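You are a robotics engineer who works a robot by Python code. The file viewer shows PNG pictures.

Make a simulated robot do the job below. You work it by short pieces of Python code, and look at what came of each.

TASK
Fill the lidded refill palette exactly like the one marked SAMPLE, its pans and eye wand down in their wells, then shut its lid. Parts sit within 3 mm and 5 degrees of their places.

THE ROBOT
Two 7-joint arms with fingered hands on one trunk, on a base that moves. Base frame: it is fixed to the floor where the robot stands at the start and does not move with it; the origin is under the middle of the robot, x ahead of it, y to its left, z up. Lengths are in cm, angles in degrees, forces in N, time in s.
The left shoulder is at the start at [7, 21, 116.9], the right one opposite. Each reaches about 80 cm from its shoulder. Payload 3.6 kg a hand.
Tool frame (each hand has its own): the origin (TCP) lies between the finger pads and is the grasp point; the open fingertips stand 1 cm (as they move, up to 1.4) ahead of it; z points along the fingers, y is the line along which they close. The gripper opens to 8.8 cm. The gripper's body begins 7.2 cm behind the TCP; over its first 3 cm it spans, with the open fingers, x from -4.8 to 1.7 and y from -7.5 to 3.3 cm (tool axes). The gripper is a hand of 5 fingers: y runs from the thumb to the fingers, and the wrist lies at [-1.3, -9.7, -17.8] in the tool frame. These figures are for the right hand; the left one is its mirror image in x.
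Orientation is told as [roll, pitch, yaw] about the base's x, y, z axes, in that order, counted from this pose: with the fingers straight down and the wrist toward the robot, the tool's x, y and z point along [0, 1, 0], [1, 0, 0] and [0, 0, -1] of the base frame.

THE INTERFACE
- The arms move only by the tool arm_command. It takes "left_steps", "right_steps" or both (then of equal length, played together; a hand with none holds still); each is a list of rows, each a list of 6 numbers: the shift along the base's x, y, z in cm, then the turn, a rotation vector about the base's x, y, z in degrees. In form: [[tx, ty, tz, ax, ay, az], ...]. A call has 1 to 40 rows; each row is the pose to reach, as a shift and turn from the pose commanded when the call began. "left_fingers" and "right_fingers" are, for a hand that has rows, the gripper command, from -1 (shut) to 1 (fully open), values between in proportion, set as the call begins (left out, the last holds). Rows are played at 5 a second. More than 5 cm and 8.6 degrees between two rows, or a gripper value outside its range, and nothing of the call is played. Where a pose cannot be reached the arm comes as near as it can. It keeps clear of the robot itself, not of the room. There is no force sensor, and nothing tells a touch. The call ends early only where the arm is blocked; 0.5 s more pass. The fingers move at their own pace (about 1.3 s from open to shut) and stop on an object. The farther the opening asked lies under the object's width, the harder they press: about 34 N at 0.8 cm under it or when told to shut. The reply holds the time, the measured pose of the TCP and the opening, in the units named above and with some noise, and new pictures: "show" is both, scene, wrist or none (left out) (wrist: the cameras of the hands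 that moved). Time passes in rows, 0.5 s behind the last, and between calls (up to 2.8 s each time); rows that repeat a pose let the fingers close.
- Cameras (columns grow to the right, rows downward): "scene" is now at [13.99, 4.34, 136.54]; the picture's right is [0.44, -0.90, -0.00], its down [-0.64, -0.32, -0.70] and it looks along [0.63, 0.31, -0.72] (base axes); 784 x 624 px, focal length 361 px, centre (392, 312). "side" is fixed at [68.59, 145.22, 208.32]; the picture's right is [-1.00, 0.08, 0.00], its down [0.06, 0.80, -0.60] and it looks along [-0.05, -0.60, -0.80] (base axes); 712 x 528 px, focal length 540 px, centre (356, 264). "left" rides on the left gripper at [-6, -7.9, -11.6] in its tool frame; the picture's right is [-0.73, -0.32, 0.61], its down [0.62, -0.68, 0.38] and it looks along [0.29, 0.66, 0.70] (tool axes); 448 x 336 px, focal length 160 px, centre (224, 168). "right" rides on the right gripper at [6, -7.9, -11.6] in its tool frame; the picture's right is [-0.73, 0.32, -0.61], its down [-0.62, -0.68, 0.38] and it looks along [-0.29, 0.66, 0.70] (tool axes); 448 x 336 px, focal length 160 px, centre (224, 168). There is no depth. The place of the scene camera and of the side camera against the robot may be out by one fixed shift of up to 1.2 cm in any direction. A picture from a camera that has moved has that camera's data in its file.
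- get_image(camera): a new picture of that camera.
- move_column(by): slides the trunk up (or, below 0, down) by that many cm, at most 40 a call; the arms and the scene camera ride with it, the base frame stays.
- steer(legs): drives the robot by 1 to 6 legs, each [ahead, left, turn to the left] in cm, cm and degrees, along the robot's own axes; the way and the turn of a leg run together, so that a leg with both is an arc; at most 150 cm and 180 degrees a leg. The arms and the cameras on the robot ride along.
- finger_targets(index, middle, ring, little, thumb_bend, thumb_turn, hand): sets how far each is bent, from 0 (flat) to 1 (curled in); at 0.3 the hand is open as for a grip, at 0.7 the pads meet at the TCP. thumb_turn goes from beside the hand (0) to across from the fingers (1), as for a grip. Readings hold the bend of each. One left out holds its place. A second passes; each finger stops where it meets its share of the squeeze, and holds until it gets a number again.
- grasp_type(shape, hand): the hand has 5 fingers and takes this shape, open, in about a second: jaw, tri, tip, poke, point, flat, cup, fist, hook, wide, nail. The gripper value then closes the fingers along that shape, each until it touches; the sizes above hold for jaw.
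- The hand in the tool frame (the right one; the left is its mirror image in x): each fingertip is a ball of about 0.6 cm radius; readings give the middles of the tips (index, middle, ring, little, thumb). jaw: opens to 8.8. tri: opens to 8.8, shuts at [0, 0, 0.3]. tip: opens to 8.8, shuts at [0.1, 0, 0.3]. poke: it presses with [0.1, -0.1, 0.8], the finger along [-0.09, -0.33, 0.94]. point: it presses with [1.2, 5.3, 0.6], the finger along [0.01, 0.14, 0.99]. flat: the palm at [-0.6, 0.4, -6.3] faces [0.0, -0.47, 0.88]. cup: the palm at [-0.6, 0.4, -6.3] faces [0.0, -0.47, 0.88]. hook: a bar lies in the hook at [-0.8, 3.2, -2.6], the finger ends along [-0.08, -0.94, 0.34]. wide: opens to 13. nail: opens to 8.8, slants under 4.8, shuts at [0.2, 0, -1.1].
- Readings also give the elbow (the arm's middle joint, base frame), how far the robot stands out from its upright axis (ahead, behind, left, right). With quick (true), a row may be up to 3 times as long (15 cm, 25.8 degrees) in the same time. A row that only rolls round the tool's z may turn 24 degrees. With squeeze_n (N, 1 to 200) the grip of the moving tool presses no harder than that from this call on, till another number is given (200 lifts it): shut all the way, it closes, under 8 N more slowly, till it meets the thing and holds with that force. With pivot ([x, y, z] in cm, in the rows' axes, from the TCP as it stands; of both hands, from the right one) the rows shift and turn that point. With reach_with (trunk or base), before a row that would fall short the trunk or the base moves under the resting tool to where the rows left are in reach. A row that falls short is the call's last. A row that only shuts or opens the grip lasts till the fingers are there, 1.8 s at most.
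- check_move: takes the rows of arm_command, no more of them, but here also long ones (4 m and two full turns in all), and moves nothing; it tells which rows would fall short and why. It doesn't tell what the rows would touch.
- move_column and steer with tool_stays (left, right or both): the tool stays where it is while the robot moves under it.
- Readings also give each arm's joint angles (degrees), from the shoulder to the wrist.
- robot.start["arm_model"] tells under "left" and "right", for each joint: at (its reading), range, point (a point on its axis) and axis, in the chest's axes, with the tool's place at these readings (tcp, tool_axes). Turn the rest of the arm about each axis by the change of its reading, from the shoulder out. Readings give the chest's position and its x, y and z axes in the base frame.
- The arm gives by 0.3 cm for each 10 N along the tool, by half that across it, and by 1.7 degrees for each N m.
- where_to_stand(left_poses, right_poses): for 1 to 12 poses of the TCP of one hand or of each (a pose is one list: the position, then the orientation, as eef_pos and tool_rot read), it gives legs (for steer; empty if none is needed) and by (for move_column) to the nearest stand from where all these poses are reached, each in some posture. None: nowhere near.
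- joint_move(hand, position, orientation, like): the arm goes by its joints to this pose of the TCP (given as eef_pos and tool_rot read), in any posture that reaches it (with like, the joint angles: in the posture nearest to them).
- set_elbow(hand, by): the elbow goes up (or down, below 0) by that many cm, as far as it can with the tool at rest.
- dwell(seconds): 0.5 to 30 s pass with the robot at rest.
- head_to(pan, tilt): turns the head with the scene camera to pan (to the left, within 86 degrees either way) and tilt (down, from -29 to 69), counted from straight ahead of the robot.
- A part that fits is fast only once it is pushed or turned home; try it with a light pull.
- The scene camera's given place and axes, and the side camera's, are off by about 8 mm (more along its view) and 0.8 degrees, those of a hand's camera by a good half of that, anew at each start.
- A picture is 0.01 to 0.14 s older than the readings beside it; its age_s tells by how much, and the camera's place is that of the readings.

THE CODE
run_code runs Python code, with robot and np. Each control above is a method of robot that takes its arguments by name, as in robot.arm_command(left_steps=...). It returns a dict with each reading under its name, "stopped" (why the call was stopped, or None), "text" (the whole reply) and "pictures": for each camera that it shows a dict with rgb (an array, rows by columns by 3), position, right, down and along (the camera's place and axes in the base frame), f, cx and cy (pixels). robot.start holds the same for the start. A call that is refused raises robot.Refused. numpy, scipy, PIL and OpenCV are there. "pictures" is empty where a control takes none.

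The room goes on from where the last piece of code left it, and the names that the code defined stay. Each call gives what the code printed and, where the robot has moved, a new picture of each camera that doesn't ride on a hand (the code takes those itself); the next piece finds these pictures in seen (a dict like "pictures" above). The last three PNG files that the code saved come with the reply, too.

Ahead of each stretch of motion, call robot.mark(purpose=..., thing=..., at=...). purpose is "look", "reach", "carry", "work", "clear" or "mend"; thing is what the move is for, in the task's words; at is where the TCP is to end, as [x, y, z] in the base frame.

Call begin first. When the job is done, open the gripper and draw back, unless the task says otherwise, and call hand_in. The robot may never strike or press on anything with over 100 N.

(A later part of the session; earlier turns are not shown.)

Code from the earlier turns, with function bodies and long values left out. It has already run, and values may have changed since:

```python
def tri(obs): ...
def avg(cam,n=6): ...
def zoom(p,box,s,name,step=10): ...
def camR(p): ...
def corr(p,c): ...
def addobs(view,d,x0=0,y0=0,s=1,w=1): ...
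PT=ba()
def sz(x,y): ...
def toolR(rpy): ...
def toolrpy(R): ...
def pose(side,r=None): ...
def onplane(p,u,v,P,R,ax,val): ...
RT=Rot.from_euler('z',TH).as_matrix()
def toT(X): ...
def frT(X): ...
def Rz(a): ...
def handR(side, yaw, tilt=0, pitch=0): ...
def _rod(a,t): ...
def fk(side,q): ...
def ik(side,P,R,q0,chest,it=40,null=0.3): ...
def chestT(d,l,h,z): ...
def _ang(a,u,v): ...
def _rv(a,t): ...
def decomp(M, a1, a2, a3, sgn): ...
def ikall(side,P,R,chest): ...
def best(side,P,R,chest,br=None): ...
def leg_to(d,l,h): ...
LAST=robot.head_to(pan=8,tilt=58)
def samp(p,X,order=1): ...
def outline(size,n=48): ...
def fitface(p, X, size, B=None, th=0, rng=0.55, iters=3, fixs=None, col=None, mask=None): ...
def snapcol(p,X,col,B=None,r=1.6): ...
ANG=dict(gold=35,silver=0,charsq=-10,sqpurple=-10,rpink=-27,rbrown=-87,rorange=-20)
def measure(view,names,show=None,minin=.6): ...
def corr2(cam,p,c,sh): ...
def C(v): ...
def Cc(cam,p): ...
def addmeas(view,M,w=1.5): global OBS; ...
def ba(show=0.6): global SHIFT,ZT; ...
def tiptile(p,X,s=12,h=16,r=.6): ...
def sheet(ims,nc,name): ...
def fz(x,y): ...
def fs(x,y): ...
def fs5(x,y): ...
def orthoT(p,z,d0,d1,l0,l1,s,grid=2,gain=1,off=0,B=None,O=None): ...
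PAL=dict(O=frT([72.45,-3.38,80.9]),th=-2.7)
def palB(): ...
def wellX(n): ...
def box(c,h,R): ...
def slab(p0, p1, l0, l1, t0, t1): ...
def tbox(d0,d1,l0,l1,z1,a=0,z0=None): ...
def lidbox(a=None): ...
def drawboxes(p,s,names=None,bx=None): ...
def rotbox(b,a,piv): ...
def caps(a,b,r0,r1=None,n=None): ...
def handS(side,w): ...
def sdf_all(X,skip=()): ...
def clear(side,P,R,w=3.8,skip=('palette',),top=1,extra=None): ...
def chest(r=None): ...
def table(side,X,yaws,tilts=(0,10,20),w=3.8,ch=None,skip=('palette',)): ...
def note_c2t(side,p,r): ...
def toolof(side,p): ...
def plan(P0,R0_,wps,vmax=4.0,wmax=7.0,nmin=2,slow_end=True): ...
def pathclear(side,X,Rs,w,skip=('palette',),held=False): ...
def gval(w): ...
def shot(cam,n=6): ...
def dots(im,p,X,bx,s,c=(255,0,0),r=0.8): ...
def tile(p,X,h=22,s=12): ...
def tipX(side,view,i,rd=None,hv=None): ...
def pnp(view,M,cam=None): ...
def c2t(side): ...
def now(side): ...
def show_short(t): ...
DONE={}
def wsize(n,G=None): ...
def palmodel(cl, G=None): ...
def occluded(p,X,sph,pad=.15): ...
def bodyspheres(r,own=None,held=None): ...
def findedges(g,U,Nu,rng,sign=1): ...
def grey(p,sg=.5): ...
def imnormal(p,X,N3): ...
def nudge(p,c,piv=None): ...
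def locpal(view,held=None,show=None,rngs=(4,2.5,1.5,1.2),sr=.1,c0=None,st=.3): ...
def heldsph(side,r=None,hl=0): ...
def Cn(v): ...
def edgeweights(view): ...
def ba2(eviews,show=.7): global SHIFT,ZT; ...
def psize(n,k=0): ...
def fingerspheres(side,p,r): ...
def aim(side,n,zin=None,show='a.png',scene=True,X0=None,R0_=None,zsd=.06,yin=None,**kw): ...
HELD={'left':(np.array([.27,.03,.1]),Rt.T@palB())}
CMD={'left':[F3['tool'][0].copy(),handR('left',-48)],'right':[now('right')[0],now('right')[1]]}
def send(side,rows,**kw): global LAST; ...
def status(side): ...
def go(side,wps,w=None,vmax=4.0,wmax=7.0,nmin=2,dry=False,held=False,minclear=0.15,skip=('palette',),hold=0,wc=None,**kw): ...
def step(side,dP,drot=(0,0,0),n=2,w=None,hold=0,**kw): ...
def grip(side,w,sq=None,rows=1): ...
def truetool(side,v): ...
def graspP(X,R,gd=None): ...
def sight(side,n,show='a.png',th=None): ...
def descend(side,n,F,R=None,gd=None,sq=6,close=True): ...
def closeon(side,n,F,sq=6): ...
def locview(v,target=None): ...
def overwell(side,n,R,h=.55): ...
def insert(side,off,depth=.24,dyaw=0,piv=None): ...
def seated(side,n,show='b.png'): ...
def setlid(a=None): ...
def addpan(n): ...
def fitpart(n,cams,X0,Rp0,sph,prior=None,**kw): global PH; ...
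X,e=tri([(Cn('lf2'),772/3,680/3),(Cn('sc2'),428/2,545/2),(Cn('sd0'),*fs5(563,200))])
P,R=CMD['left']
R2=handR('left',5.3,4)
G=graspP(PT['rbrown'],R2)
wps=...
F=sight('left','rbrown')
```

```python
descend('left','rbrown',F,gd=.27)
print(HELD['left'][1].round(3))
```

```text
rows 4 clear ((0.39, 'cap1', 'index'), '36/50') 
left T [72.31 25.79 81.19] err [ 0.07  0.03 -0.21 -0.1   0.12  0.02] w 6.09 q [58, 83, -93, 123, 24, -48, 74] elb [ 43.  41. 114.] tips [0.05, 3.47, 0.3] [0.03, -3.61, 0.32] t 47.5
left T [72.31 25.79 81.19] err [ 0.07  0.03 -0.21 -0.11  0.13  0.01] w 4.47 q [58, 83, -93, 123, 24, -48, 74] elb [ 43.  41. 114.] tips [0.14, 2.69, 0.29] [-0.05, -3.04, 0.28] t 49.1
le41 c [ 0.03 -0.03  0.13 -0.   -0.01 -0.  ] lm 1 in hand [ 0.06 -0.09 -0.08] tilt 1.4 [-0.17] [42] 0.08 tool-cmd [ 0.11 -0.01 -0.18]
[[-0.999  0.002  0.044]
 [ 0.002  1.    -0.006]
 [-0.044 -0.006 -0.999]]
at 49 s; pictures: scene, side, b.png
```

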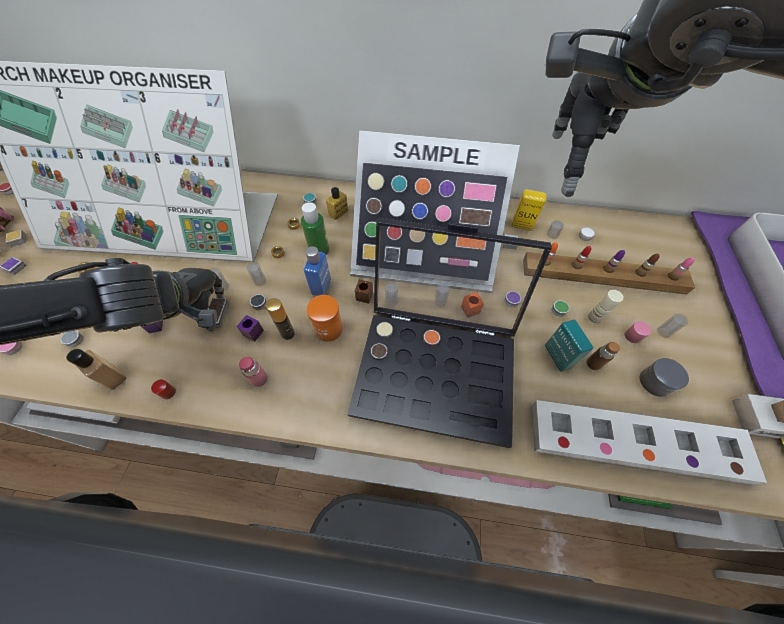

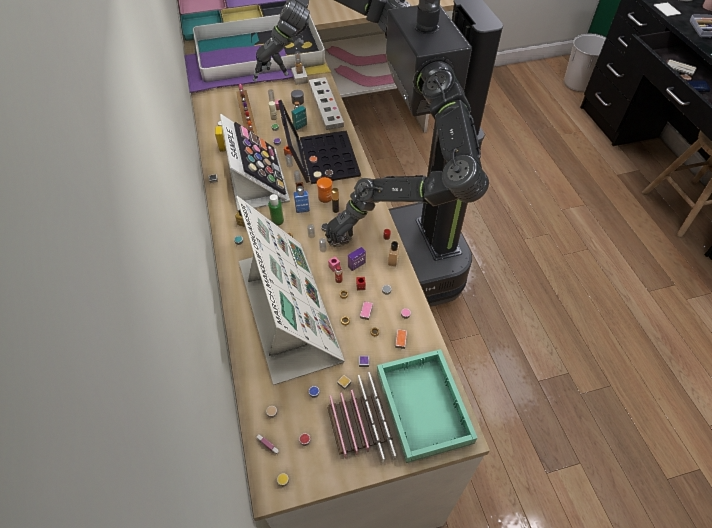

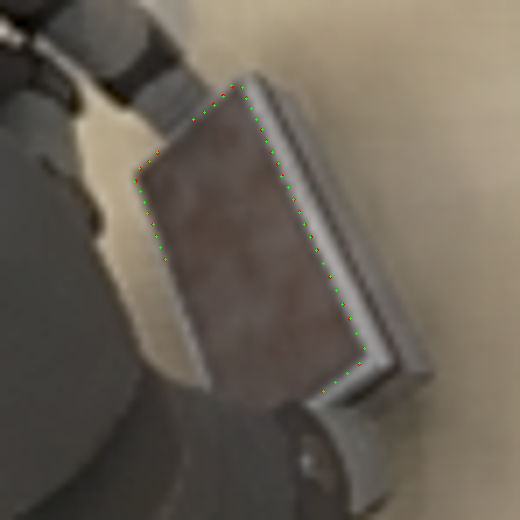

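```python
def levelR(side,yawT):
    # tool turn that holds the part level with its x axis at yawT (table frame)
    return RT@Rz(yawT)@HELD[side][1].T
robot.mark(purpose='carry',thing='brown oblong pan',at=(wellX('rbrown')+[0,0,.9]).round(1).tolist())
P,R=CMD['left'];R2=handR('left',PAL['th']-90,4);W=overwell('left','rbrown',R2,.55)
go('left',[(P+[0,0,4],R),(P+frT([-1.5,-2,10]),handR('left',-5,4)),(frT([68,5,91.5]),handR('left',-48,4)),(W+frT([-.5,1.5,5.5]),R2),(W+[0,0,2.2],R2),(W,R2)],held=True,hold=1,wc=5)
F=aim('left','rbrown',tiltsd=4)
```

```text
rows 20 clear ((0.88, 'cap1', 'index'), '0/50') 
left T [ 67.65 -20.27  82.86] err [ 0.06 -0.01  0.13  0.25 -0.08  0.14] w 4.42 q [71, 18, -100, 106, 64, -44, -1] elb [ 66.  18. 107.] tips [-0.07, 2.69, 0.23] [0.18, -3.09, 0.16] t 53.4
le42 c[-0.15  0.    0.01 -0.02 -0.02  0.14] n431 e0.11 | sc43 c[ 0.01  0.01 -0.04] n669 e0.13
 bottom-well [-0.07  0.11  0.81] normal [-0.006 -0.01   1.   ] yaw 178.8 in hand [ 0.03 -0.16 -0.17] was [ 0.06 -0.09 -0.08] g [-0.18 -0.18] [44, 27, 37, 23] rms 0.09 tool rel well [-0.1  -0.06  1.84]
at 53 s; pictures: scene, side, a.png
```

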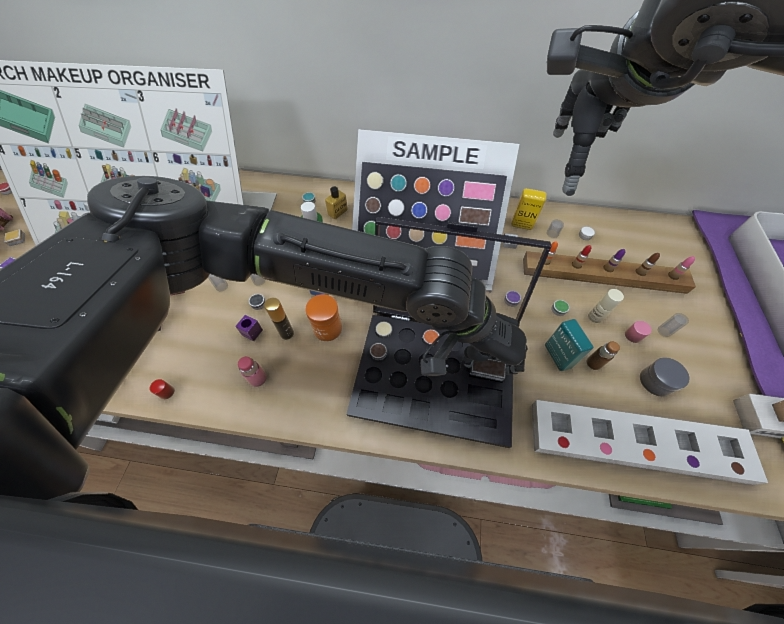

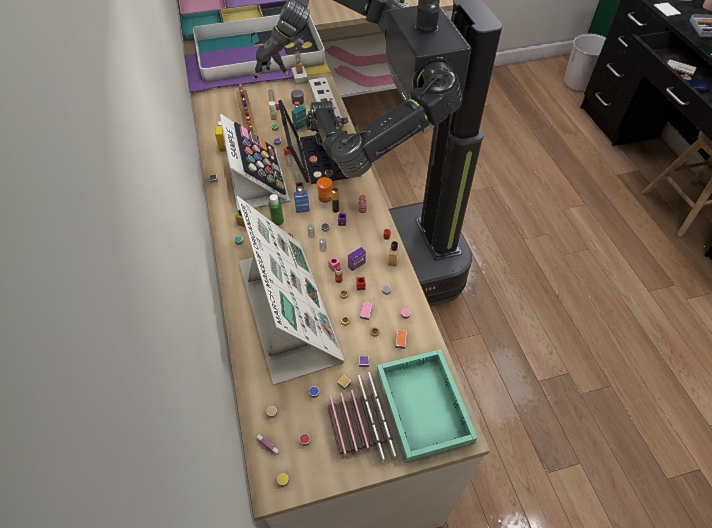

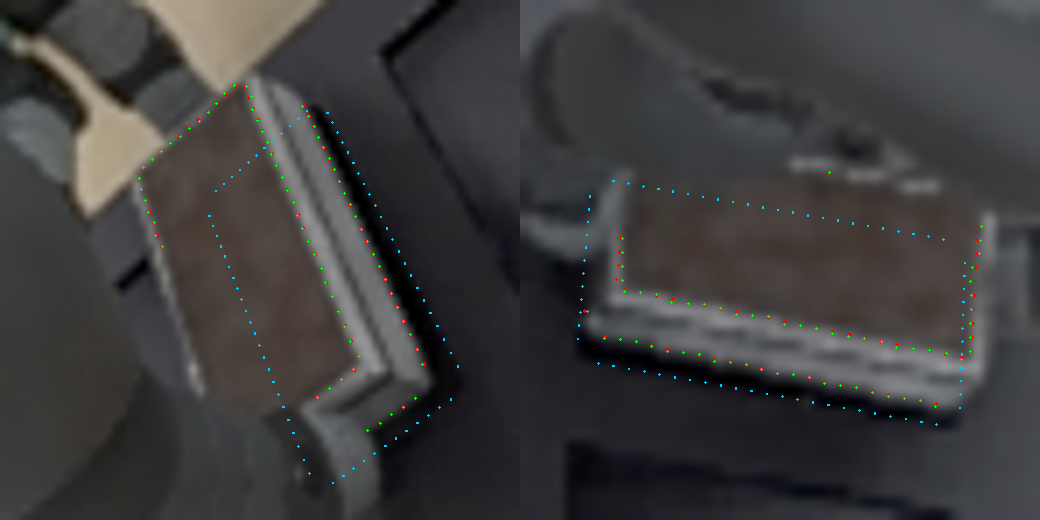

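```python
HELD['left']=F['hand']
step('left',palB()@[.07,-.11,-.6],(0,0,1.2),n=2,hold=1)
F=aim('left','rbrown',tiltsd=4)
```

```text
left T [ 67.78 -20.41  82.16] err [ 0.12 -0.04  0.04  0.15 -0.01 -0.02] w 4.48 q [70, 18, -100, 106, 63, -43, 0] elb [ 66.  18. 106.] tips [-0.07, 2.69, 0.23] [0.1, -3.16, 0.24] t 54.3
le44 c[-0.19 -0.02 -0.02 -0.   -0.03  0.16] n417 e0.12 | sc45 c[-0.01  0.01 -0.04] n635 e0.13
 bottom-well [0.07 0.01 0.02] normal [-0.005 -0.008  1.   ] yaw -179.6 in hand [ 0.05 -0.17 -0.1 ] was [ 0.03 -0.16 -0.17] g [-0.16 -0.15] [43, 26, 36, 25] rms 0.08 tool rel well [ 0.02 -0.17  1.11]
at 54 s; pictures: scene, side, a.png
```

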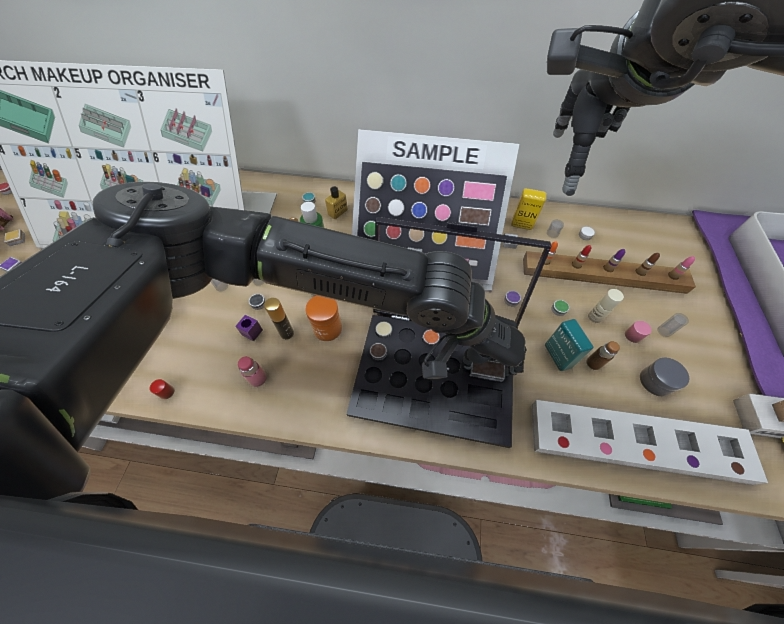

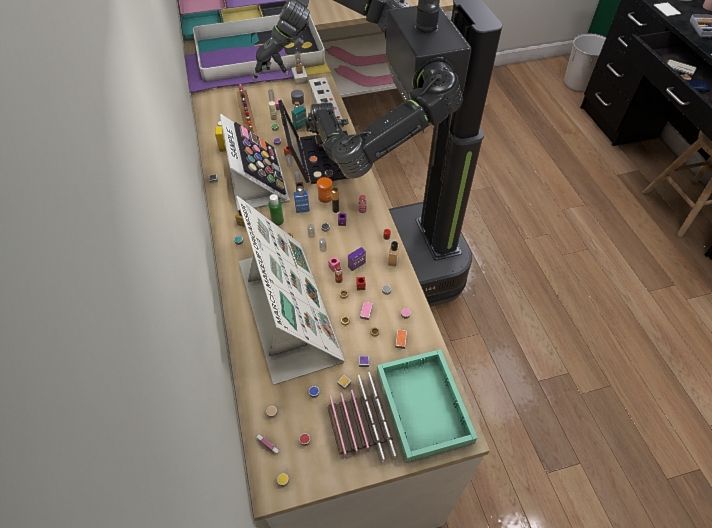

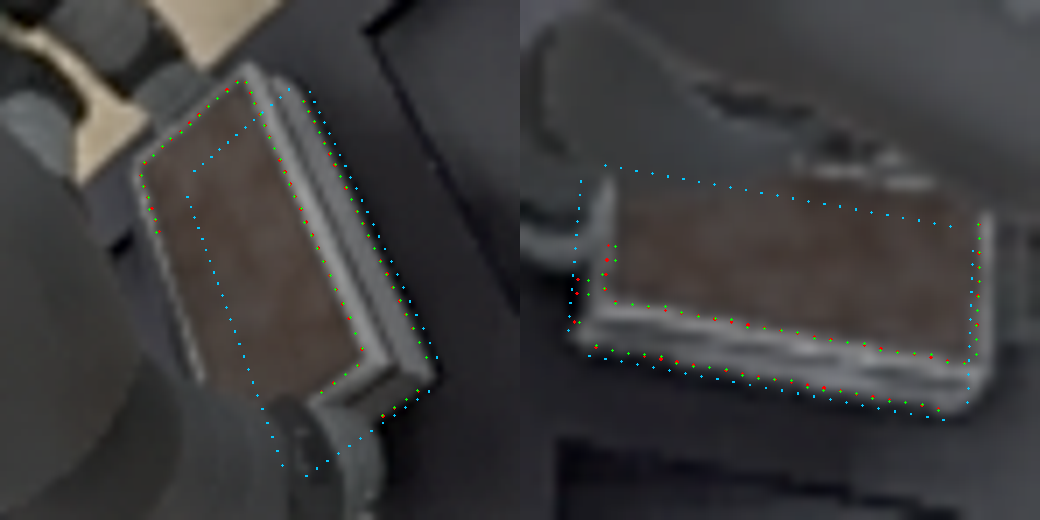

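```python
HELD['left']=F['hand']
send('left',[[*(palB()@[-.07,0,0]),0,0,-.2],[*(palB()@[-.07,0,-.22]),0,0,-.2]]);status('left')
F=aim('left','rbrown',tiltsd=4,bottom=False)
```

```text
left T [ 67.78 -20.39  82.15] err [ 0.19 -0.02  0.25  0.1  -0.12  0.31] w 4.42 q [70, 18, -100, 106, 62, -43, 0] elb [ 65.  18. 106.] tips [0.02, 2.54, 0.27] [0.02, -3.29, 0.36] t 55.0
le46 c[-0.23 -0.13 -0.06 -0.05  0.    0.02] n401 e0.10 | sc47 c[ 0.01 -0.01 -0.05] n635 e0.13
 bottom-well [-0.01 -0.03 -0.09] normal [-0.004 -0.004  1.   ] yaw -178.9 in hand [ 0.04 -0.23 -0.1 ] was [ 0.05 -0.17 -0.1 ] g [-0.18 -0.17] [44, 34] rms 0.07 tool rel well [-0.04 -0.26  1.02]
at 55 s; pictures: scene, side, a.png
```

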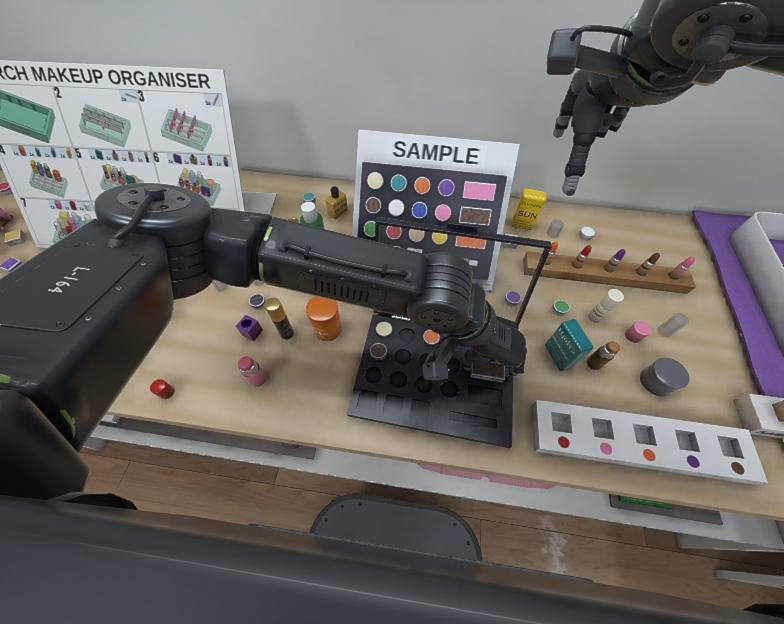

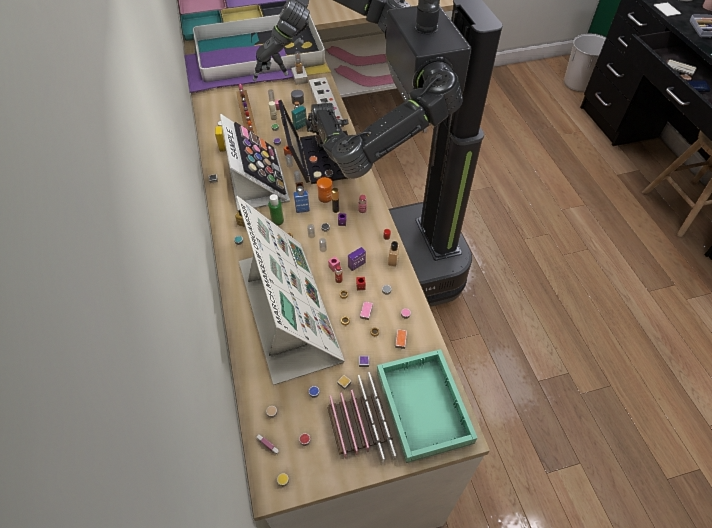

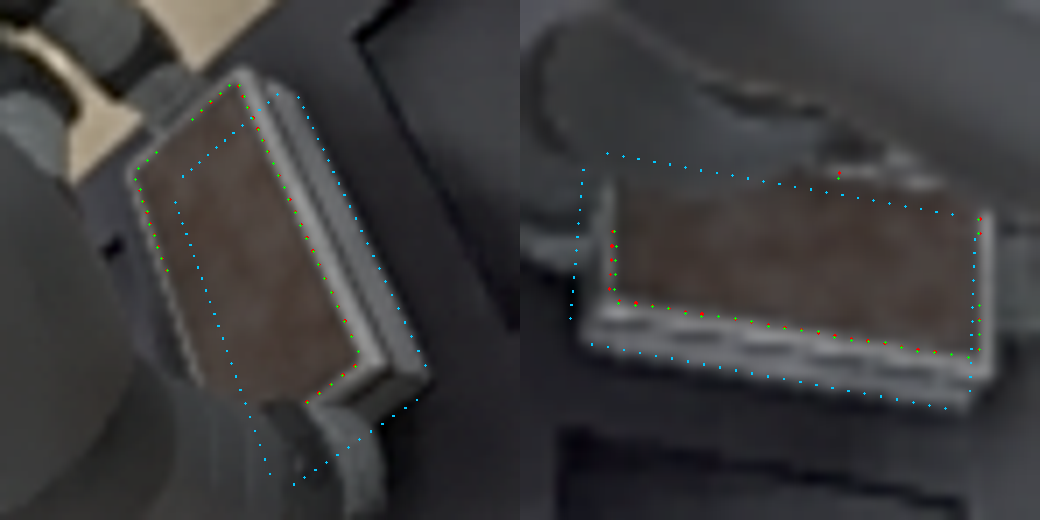

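```python
robot.mark(purpose='clear',thing='brown oblong pan',at=CMD['left'][0].round(1).tolist())
step('left',[0,0,.12],n=1,w=5.9,hold=1)
F=seated('left','rbrown')
```

```text
left T [ 67.69 -20.46  82.04] err [ 0.09 -0.09  0.01  0.06 -0.02  0.28] w 5.48 q [70, 18, -100, 105, 62, -43, 0] elb [ 66.  18. 106.] tips [0.13, 3.13, 0.24] [0.02, -3.7, 0.31] t 55.9
le48 seated? top-well [0.03 0.02 0.82] normal [ 0.006 -0.001  1.   ] yaw 0.6 [-0.17] [49] 0.06
at 56 s; pictures: scene, side, b.png
```

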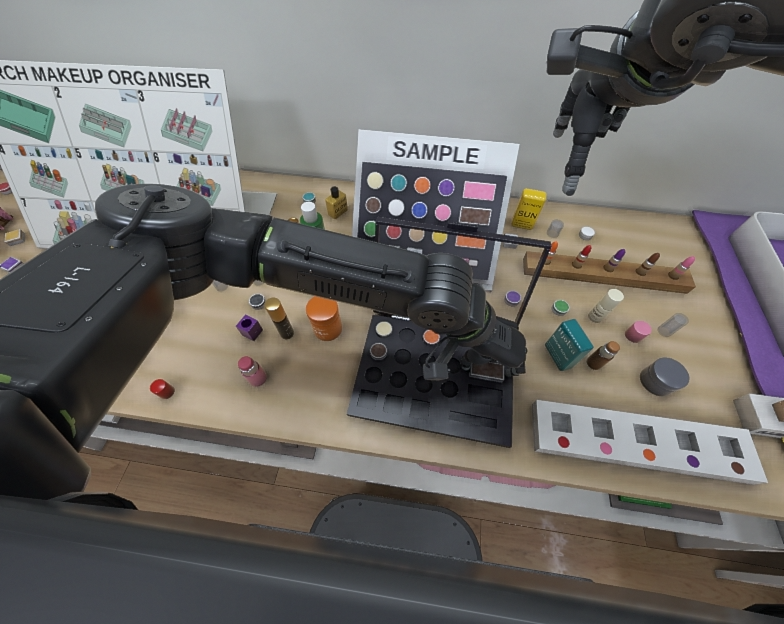

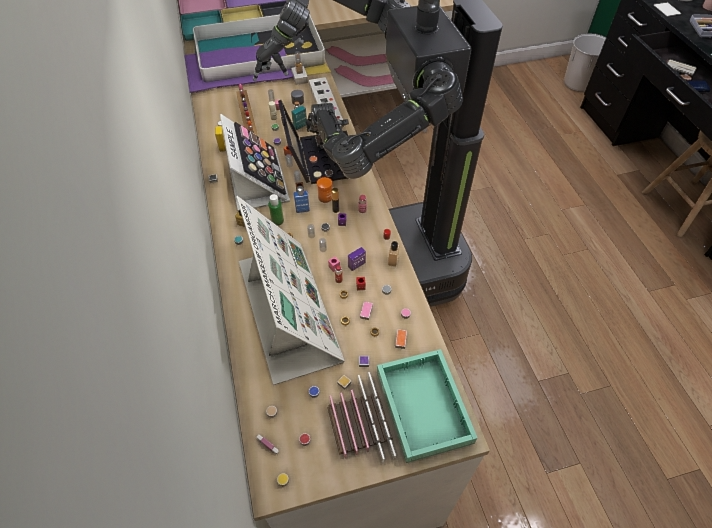

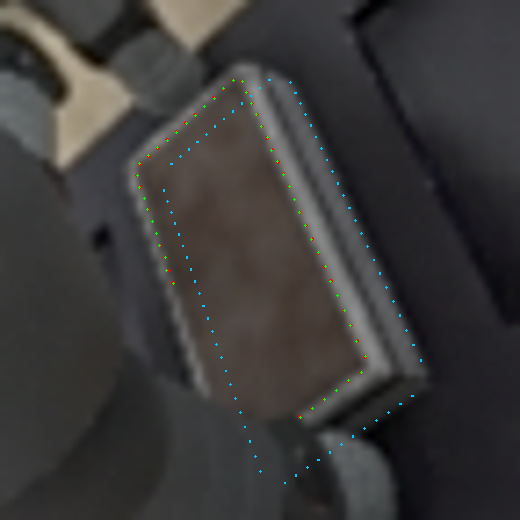

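```python
DONE['rbrown']=F['X'];addpan('rbrown')
robot.mark(purpose='reach',thing='pink oblong pan',at=PT['rpink'].round(1).tolist())
P,R=CMD['left'];R2=handR('left',60.9,7);G=graspP(PT['rpink'],R2)
print(clear('left',G,R2,6.2,top=2))
wps=[(P+[0,0,3],R),(frT([68,-12,89.5]),handR('left',-80,4)),(frT([68,5,92.5]),handR('left',-42,5)),(frT([69,35,92]),handR('left',25,6)),(G+[0,0,6],R2),(G+[0,0,2.4],R2)]
go('left',wps,w=6.1,minclear=-.3,vmax=4.6,wmax=8)
F=sight('left','rpink')
```

```text
[(3.68, 'redblock', 'thumb'), (5.29, 'redlip', 'cam')]
rows 24 clear ((0.24, 'w_rbrown', 'thumb'), '0/50') left hand would fall short: row 10, 11, 12 (row 10: joint 4 at its end (1 is at the shoulder); short by 3.3 cm and 8.0 degrees; another posture of the arm reaches the last pose; with reach_with the robot looks for a place from which the rows are in reach)
left fingertips at the last pose, as now bent (base frame): [[60.7, 68.1, 83.3], [59.7, 65.0, 88.5], [58.4, 65.2, 89.3], [57.5, 65.4, 89.9], [58.7, 61.6, 83.3]]
Traceback (most recent call last):
  File "code53", line 7, in <module>
    go('left',wps,w=6.1,minclear=-.3,vmax=4.6,wmax=8)
    ~~^^^^^^^^^^^^^^^^^^^^^^^^^^^^^^^^^^^^^^^^^^^^^^^
  File "code32", line 23, in go
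    assert ok
           ^^
AssertionError
at 56 s; pictures: scene, side
```

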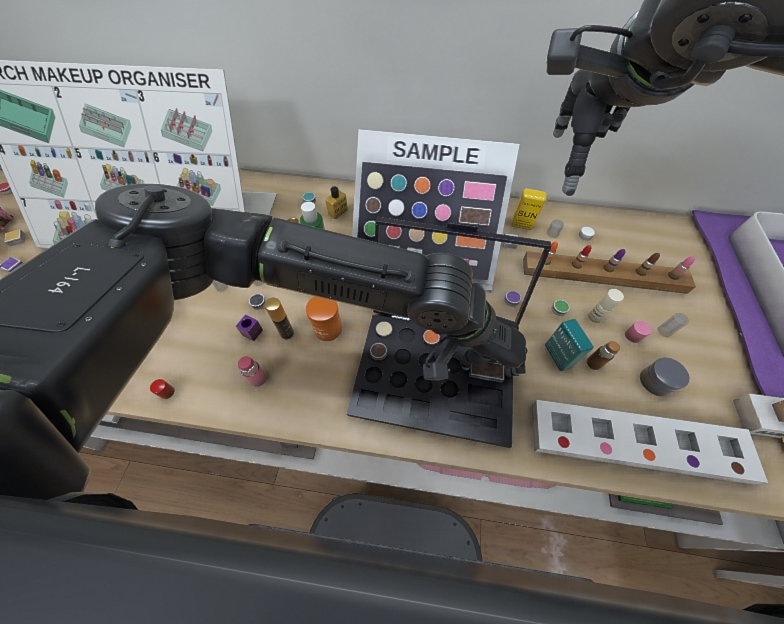

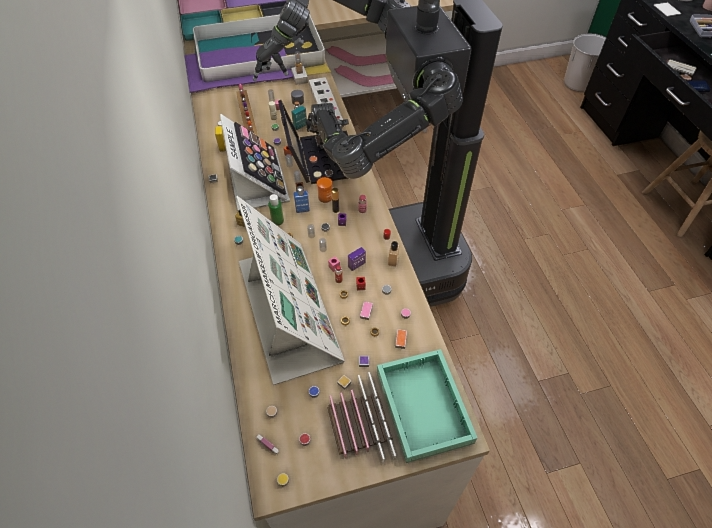

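```python
wps=[(P+[0,0,3],R),(frT([69,-12,89.5]),handR('left',-80,4)),(frT([72,4,92]),handR('left',-50,5)),(frT([76,18,92.5]),handR('left',-18,5)),(frT([74,36,91.5]),handR('left',25,6)),(G+[0,0,6],R2),(G+[0,0,2.4],R2)]
go('left',wps,w=6.1,minclear=-.3,vmax=4.6,wmax=8)
F=sight('left','rpink')
```

```text
rows 24 clear ((0.24, 'w_rbrown', 'thumb'), '0/50') 
left T [71.66 51.84 83.65] err [ 0.18 -0.15 -0.07 -0.16  0.19  0.  ] w 6.15 q [64, 87, -91, 90, 46, -59, 84] elb [ 41.  41. 115.] tips [0.02, 3.67, 0.34] [0.02, -3.7, 0.31] t 62.0
le49 c [-0.06  0.03 -0.01 -0.02  0.02  0.01] lm 3 | part T [71.38 52.06 81.3 ] moved [-0.06  0.04  0.  ] yaw -29.7 [-0.18] [61] 0.06 | tool-cmd [ 0.13 -0.16 -0.09]
at 62 s; pictures: scene, side, a.png
```

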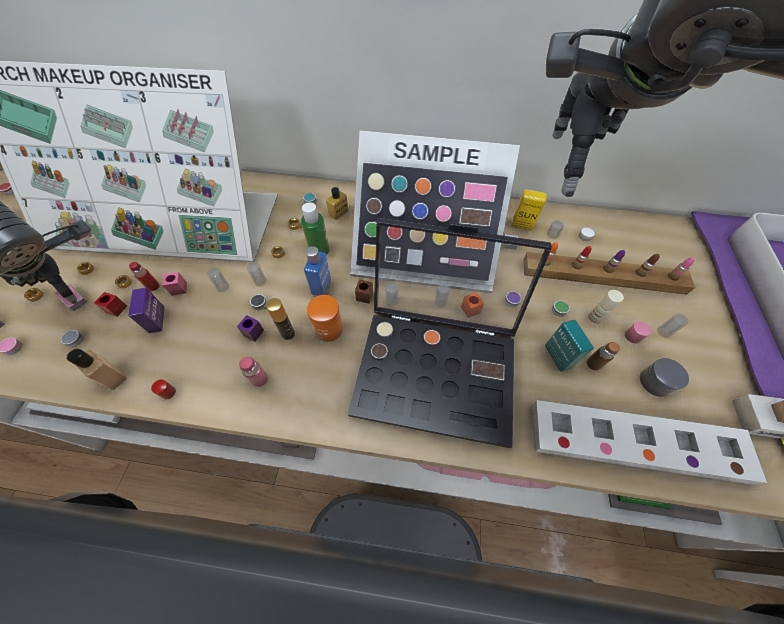

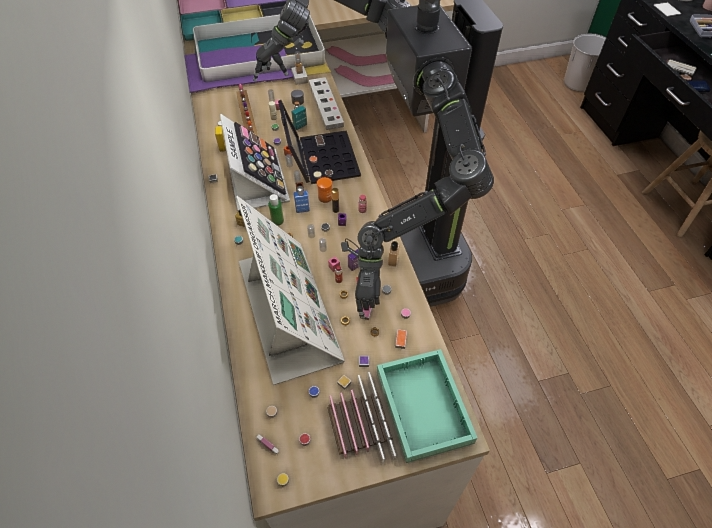

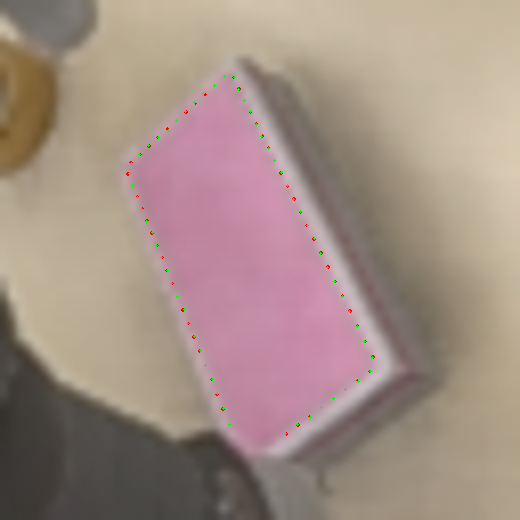

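```python
descend('left','rpink',F,R=handR('left',F['yaw']+90,7),gd=.24)
assert 4.1<LAST['left_width']<5.1
robot.mark(purpose='carry',thing='pink oblong pan',at=(wellX('rpink')+[0,0,.9]).round(1).tolist())
P,R=CMD['left'];R2=handR('left',PAL['th']-90,7);W=overwell('left','rpink',R2,.5)
wps=[(P+[0,0,4],R),(frT([73,44,90]),handR('left',45,7)),(frT([76,18,92.5]),handR('left',-18,7)),(frT([72,4,92]),handR('left',-50,7)),(frT([69.5,-12,89.5]),handR('left',-82,7)),(W+frT([-.3,0,3]),R2),(W,R2)]
go('left',wps,held=True,hold=1,wc=5,vmax=4.4,wmax=7.6)
F=aim('left','rpink',tiltsd=4)
```

```text
rows 4 clear ((3.7, 'redblock', 'thumb'), '0/50') 
left T [71.53 52.2  81.22] err [ 0.21  0.05 -0.22 -0.15  0.15  0.23] w 6.15 q [62, 85, -92, 87, 44, -55, 85] elb [ 42.  41. 114.] tips [0.02, 3.67, 0.34] [0.02, -3.7, 0.31] t 63.1
left T [71.53 52.18 81.22] err [ 0.21  0.02 -0.22 -0.13  0.16  0.19] w 4.54 q [62, 85, -92, 87, 44, -55, 85] elb [ 42.  41. 114.] tips [0.06, 2.56, 0.28] [-0.02, -3.28, 0.25] t 64.7
le50 c [-0.03  0.04  0.01  0.    0.01  0.01] lm 1 in hand [ 0.07 -0.27 -0.02] tilt 1.1 [-0.17] [38] 0.09 tool-cmd [ 0.15  0.01 -0.18]
rows 26 clear ((1.65, 'lidglass', 'curled'), '49/50') 
left T [ 71.36 -20.43  82.66] err [-0.1   0.21 -0.06  0.19 -0.15 -0.12] w 4.43 q [72, 17, -100, 100, 68, -41, -8] elb [ 66.  17. 107.] tips [0.06, 2.56, 0.28] [-0.01, -3.15, 0.26] t 70.9
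le51 c[-0.02 -0.06 -0.03 -0.16 -0.01  0.08] n393 e0.12 | sc52 c[-0.01 -0.   -0.04] n755 e0.12
 bottom-well [-0.3   0.12  0.38] normal [ 0.037 -0.01   0.999] yaw -179.9 in hand [ 0.04 -0.25 -0.03] was [ 0.07 -0.27 -0.02] g [-0.17 -0.18] [44, 27, 45, 25] rms 0.07 tool rel well [-0.29 -0.14  1.54]
at 71 s; pictures: scene, side, b.png, a.png
```

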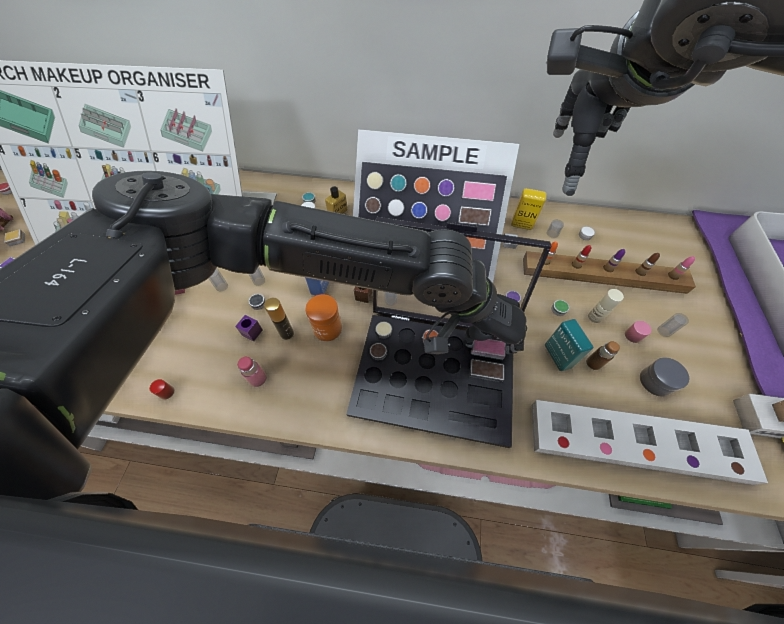

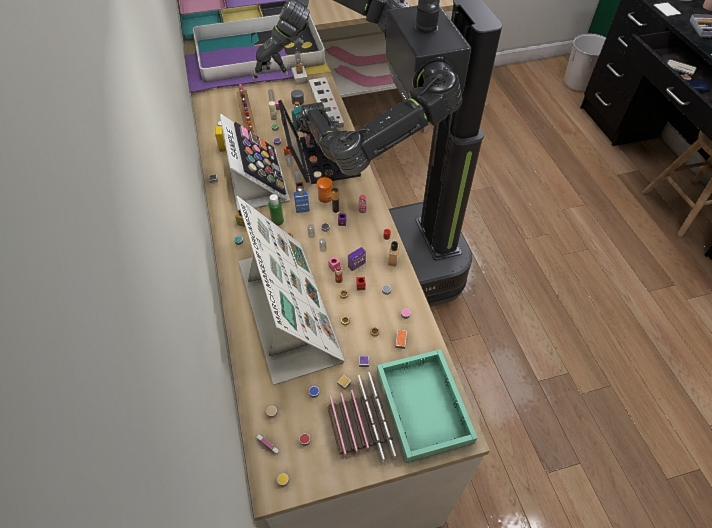

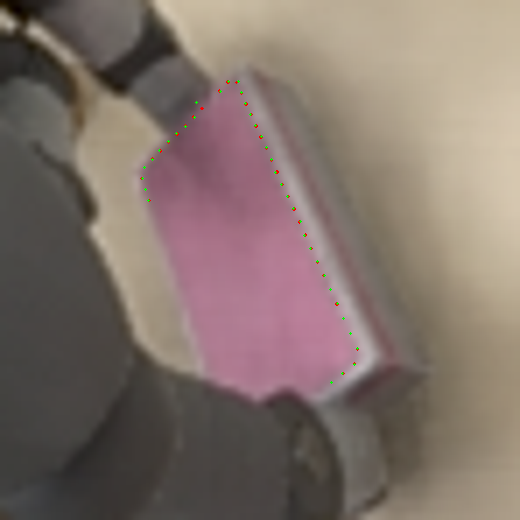

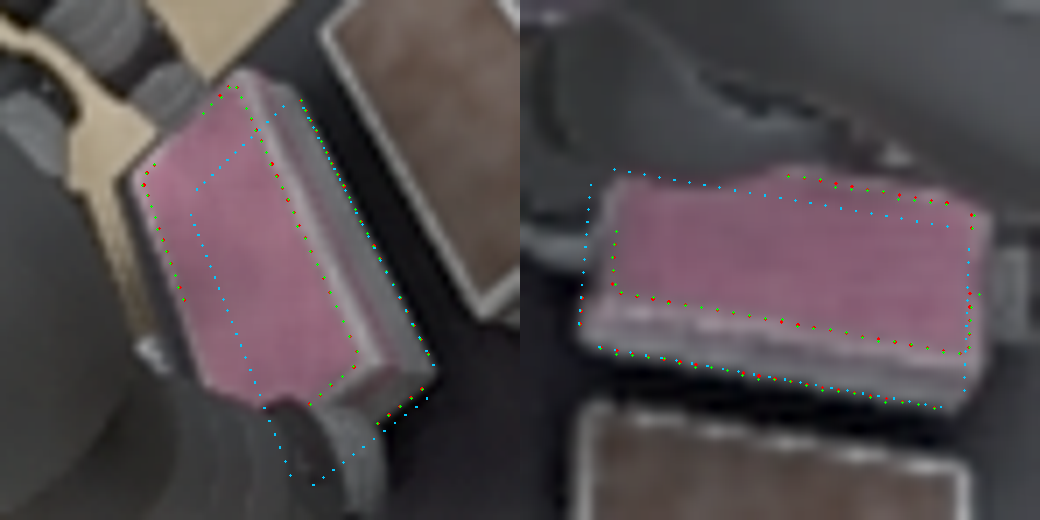

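```python
HELD['left']=F['hand']
step('left',palB()@[.28,-.12,-.17],(0,0,0),n=2,hold=1)
F=aim('left','rpink',tiltsd=4,show=None);HELD['left']=F['hand']
def finish(side,n,F,hstop=1.07,tol=.085,dyaw=0,**kw):
    off=F['off'];dz=min(((F['tool'][0]-wellX(n))[2]-hstop),off[2]+.33);d=palB()@[-off[0],-off[1],-dz]
    send(side,[[d[0],d[1],-dz*.35,0,0,dyaw],[d[0],d[1],-dz,0,0,dyaw],[d[0],d[1],-dz,0,0,dyaw]]);status(side)
    G=aim(side,n,tiltsd=4,bottom=False,zsd=.04,**kw);HELD[side]=G['hand'];return G
if np.hypot(*F['off'][:2])<.15: F=finish('left','rpink',F)
```

```text
left T [ 71.64 -20.72  82.48] err [-0.11  0.05 -0.08  0.24 -0.14 -0.08] w 4.43 q [72, 16, -100, 99, 68, -41, -9] elb [ 66.  17. 107.] tips [0.06, 2.56, 0.28] [-0.01, -3.15, 0.26] t 71.7
le53 c[-0.06 -0.1  -0.02 -0.17  0.01  0.08] n386 e0.12 | sc54 c[-0.01  0.   -0.04] n748 e0.14
 bottom-well [ 0.11 -0.17  0.16] normal [ 0.045 -0.002  0.999] yaw 179.9 in hand [ 0.06 -0.22  0.03] was [ 0.04 -0.25 -0.03] g [-0.17 -0.17] [39, 26, 30, 26] rms 0.09 tool rel well [ 0.1  -0.39  1.38]
at 72 s; pictures: scene, side
```

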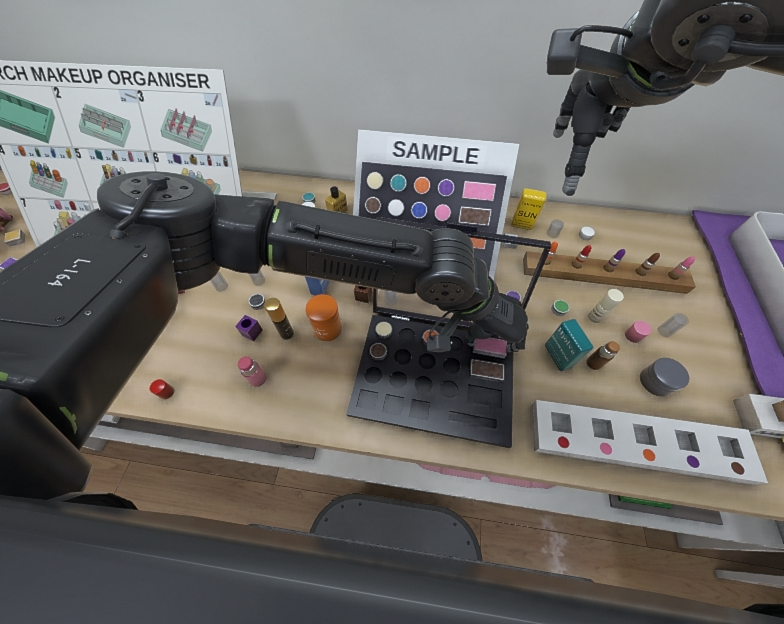

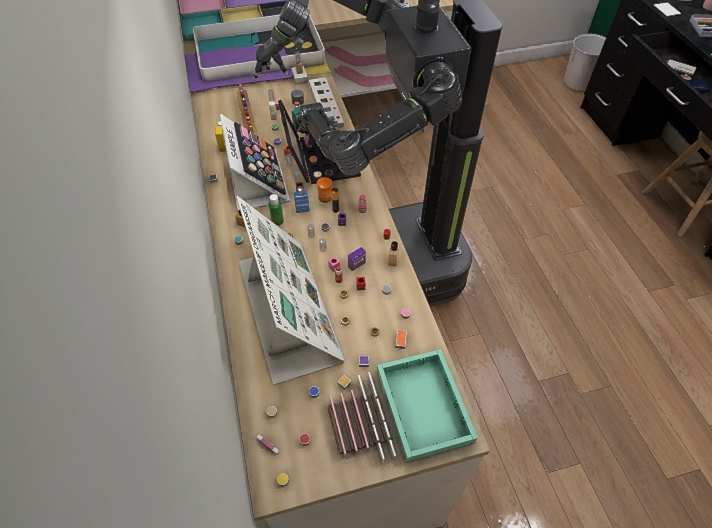

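```python
d=palB()@[-.12,.17,0]
send('left',[[d[0],d[1],0,0,0,0],[d[0],d[1],-.05,0,0,0],[d[0],d[1],-.3,0,0,0],[d[0],d[1],-.3,0,0,0]]);status('left')
F=aim('left','rpink',tiltsd=4,bottom=False,zsd=.04);HELD['left']=F['hand']
```

```text
left T [ 71.62 -20.55  82.11] err [-0.01  0.04 -0.15  0.21 -0.09 -0.17] w 4.43 q [72, 17, -100, 99, 68, -41, -9] elb [ 66.  17. 107.] tips [0.06, 2.56, 0.28] [-0.01, -3.15, 0.26] t 72.6
le55 c[-0.1  -0.1   0.03 -0.17 -0.04  0.15] n379 e0.13 | sc56 c[-0.01  0.01 -0.04] n747 e0.13
 bottom-well [-0.02  0.02 -0.16] normal [ 0.044 -0.008  0.999] yaw -179.9 in hand [ 0.06 -0.22  0.01] was [ 0.06 -0.22  0.03] g [-0.16 -0.17] [43, 40] rms 0.1 tool rel well [-0.02 -0.22  1.04]
at 73 s; pictures: scene, side, a.png
```

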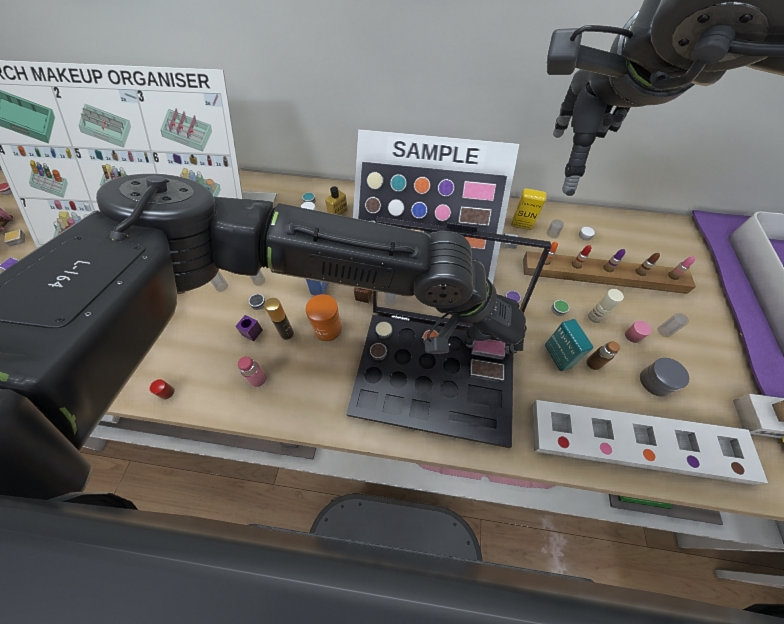

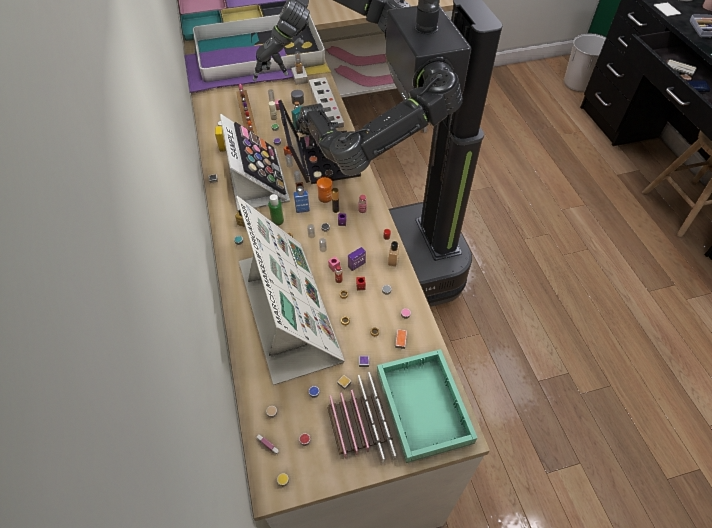

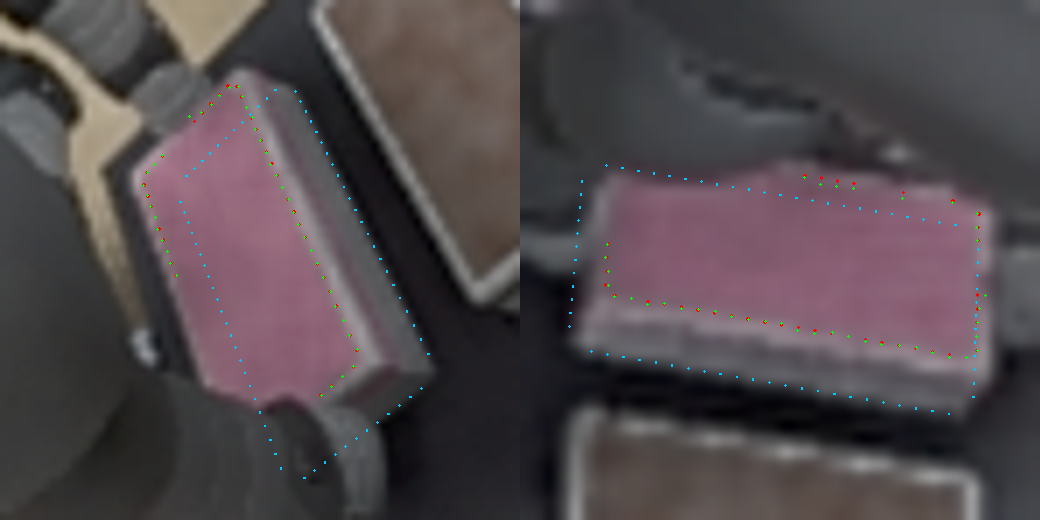

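```python
def release(side,n,thing,w):
    robot.mark(purpose='clear',thing=thing,at=CMD[side][0].round(1).tolist())
    step(side,[0,0,.06],n=1,w=w,hold=2)
    F=seated(side,n);h=(F['X']-wellX(n))[2]
    ok=.68<h<.92 and F['tilt']<3.5
    if ok: DONE[n]=F['X'];addpan(n)
    return ok
assert release('left','rpink','pink oblong pan',6.1)
robot.mark(purpose='reach',thing='orange oblong pan',at=PT['rorange'].round(1).tolist())
P,R=CMD['left'];R2=handR('left',65.8,3);G=graspP(PT['rorange'],R2)
print(clear('left',G,R2,6.2,top=2))
wps=[(P+frT([-.2,0,3]),R),(frT([69.5,-12,89.5]),handR('left',-80,6)),(frT([72,4,92]),handR('left',-50,5)),(frT([76,18,92.5]),handR('left',-18,4)),(frT([72,40,92]),handR('left',28,3)),(G+[0,0,6],R2),(G+[0,0,2.4],R2)]
go('left',wps,minclear=-.3,vmax=4.6,wmax=8)
F=sight('left','rorange')
```

```text
left T [ 71.63 -20.56  82.16] err [-0.    0.03 -0.16  0.24 -0.12 -0.15] w 6.27 q [72, 17, -100, 99, 68, -41, -9] elb [ 66.  17. 107.] tips [-0.05, 3.59, 0.39] [0.03, -3.66, 0.34] t 74.2
le57 seated? top-well [0.02 0.02 0.85] normal [-0.002 -0.002  1.   ] yaw -0.1 [-0.19] [52] 0.05
[(1.9, 'greentray', 'index'), (9.54, 'dividers2', 'index')]
rows 25 clear ((0.38, 'w_rpink', 'thumb'), '0/50') 
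left T [65.21 63.33 83.72] err [ 0.18  0.12 -0.01 -0.23  0.15  0.12] w 6.27 q [65, 92, -98, 72, 60, -40, 69] elb [ 39.  42. 116.] tips [-0.05, 3.59, 0.39] [0.03, -3.66, 0.34] t 80.4
le58 c [-0.05 -0.    0.13 -0.02  0.02 -0.04] lm 3 | part T [64.93 63.2  81.3 ] moved [-0.08 -0.02 -0.  ] yaw -24.4 [-0.21] [59] 0.07 | tool-cmd [0.18 0.1  0.02]
at 80 s; pictures: scene, side, b.png, a.png
```

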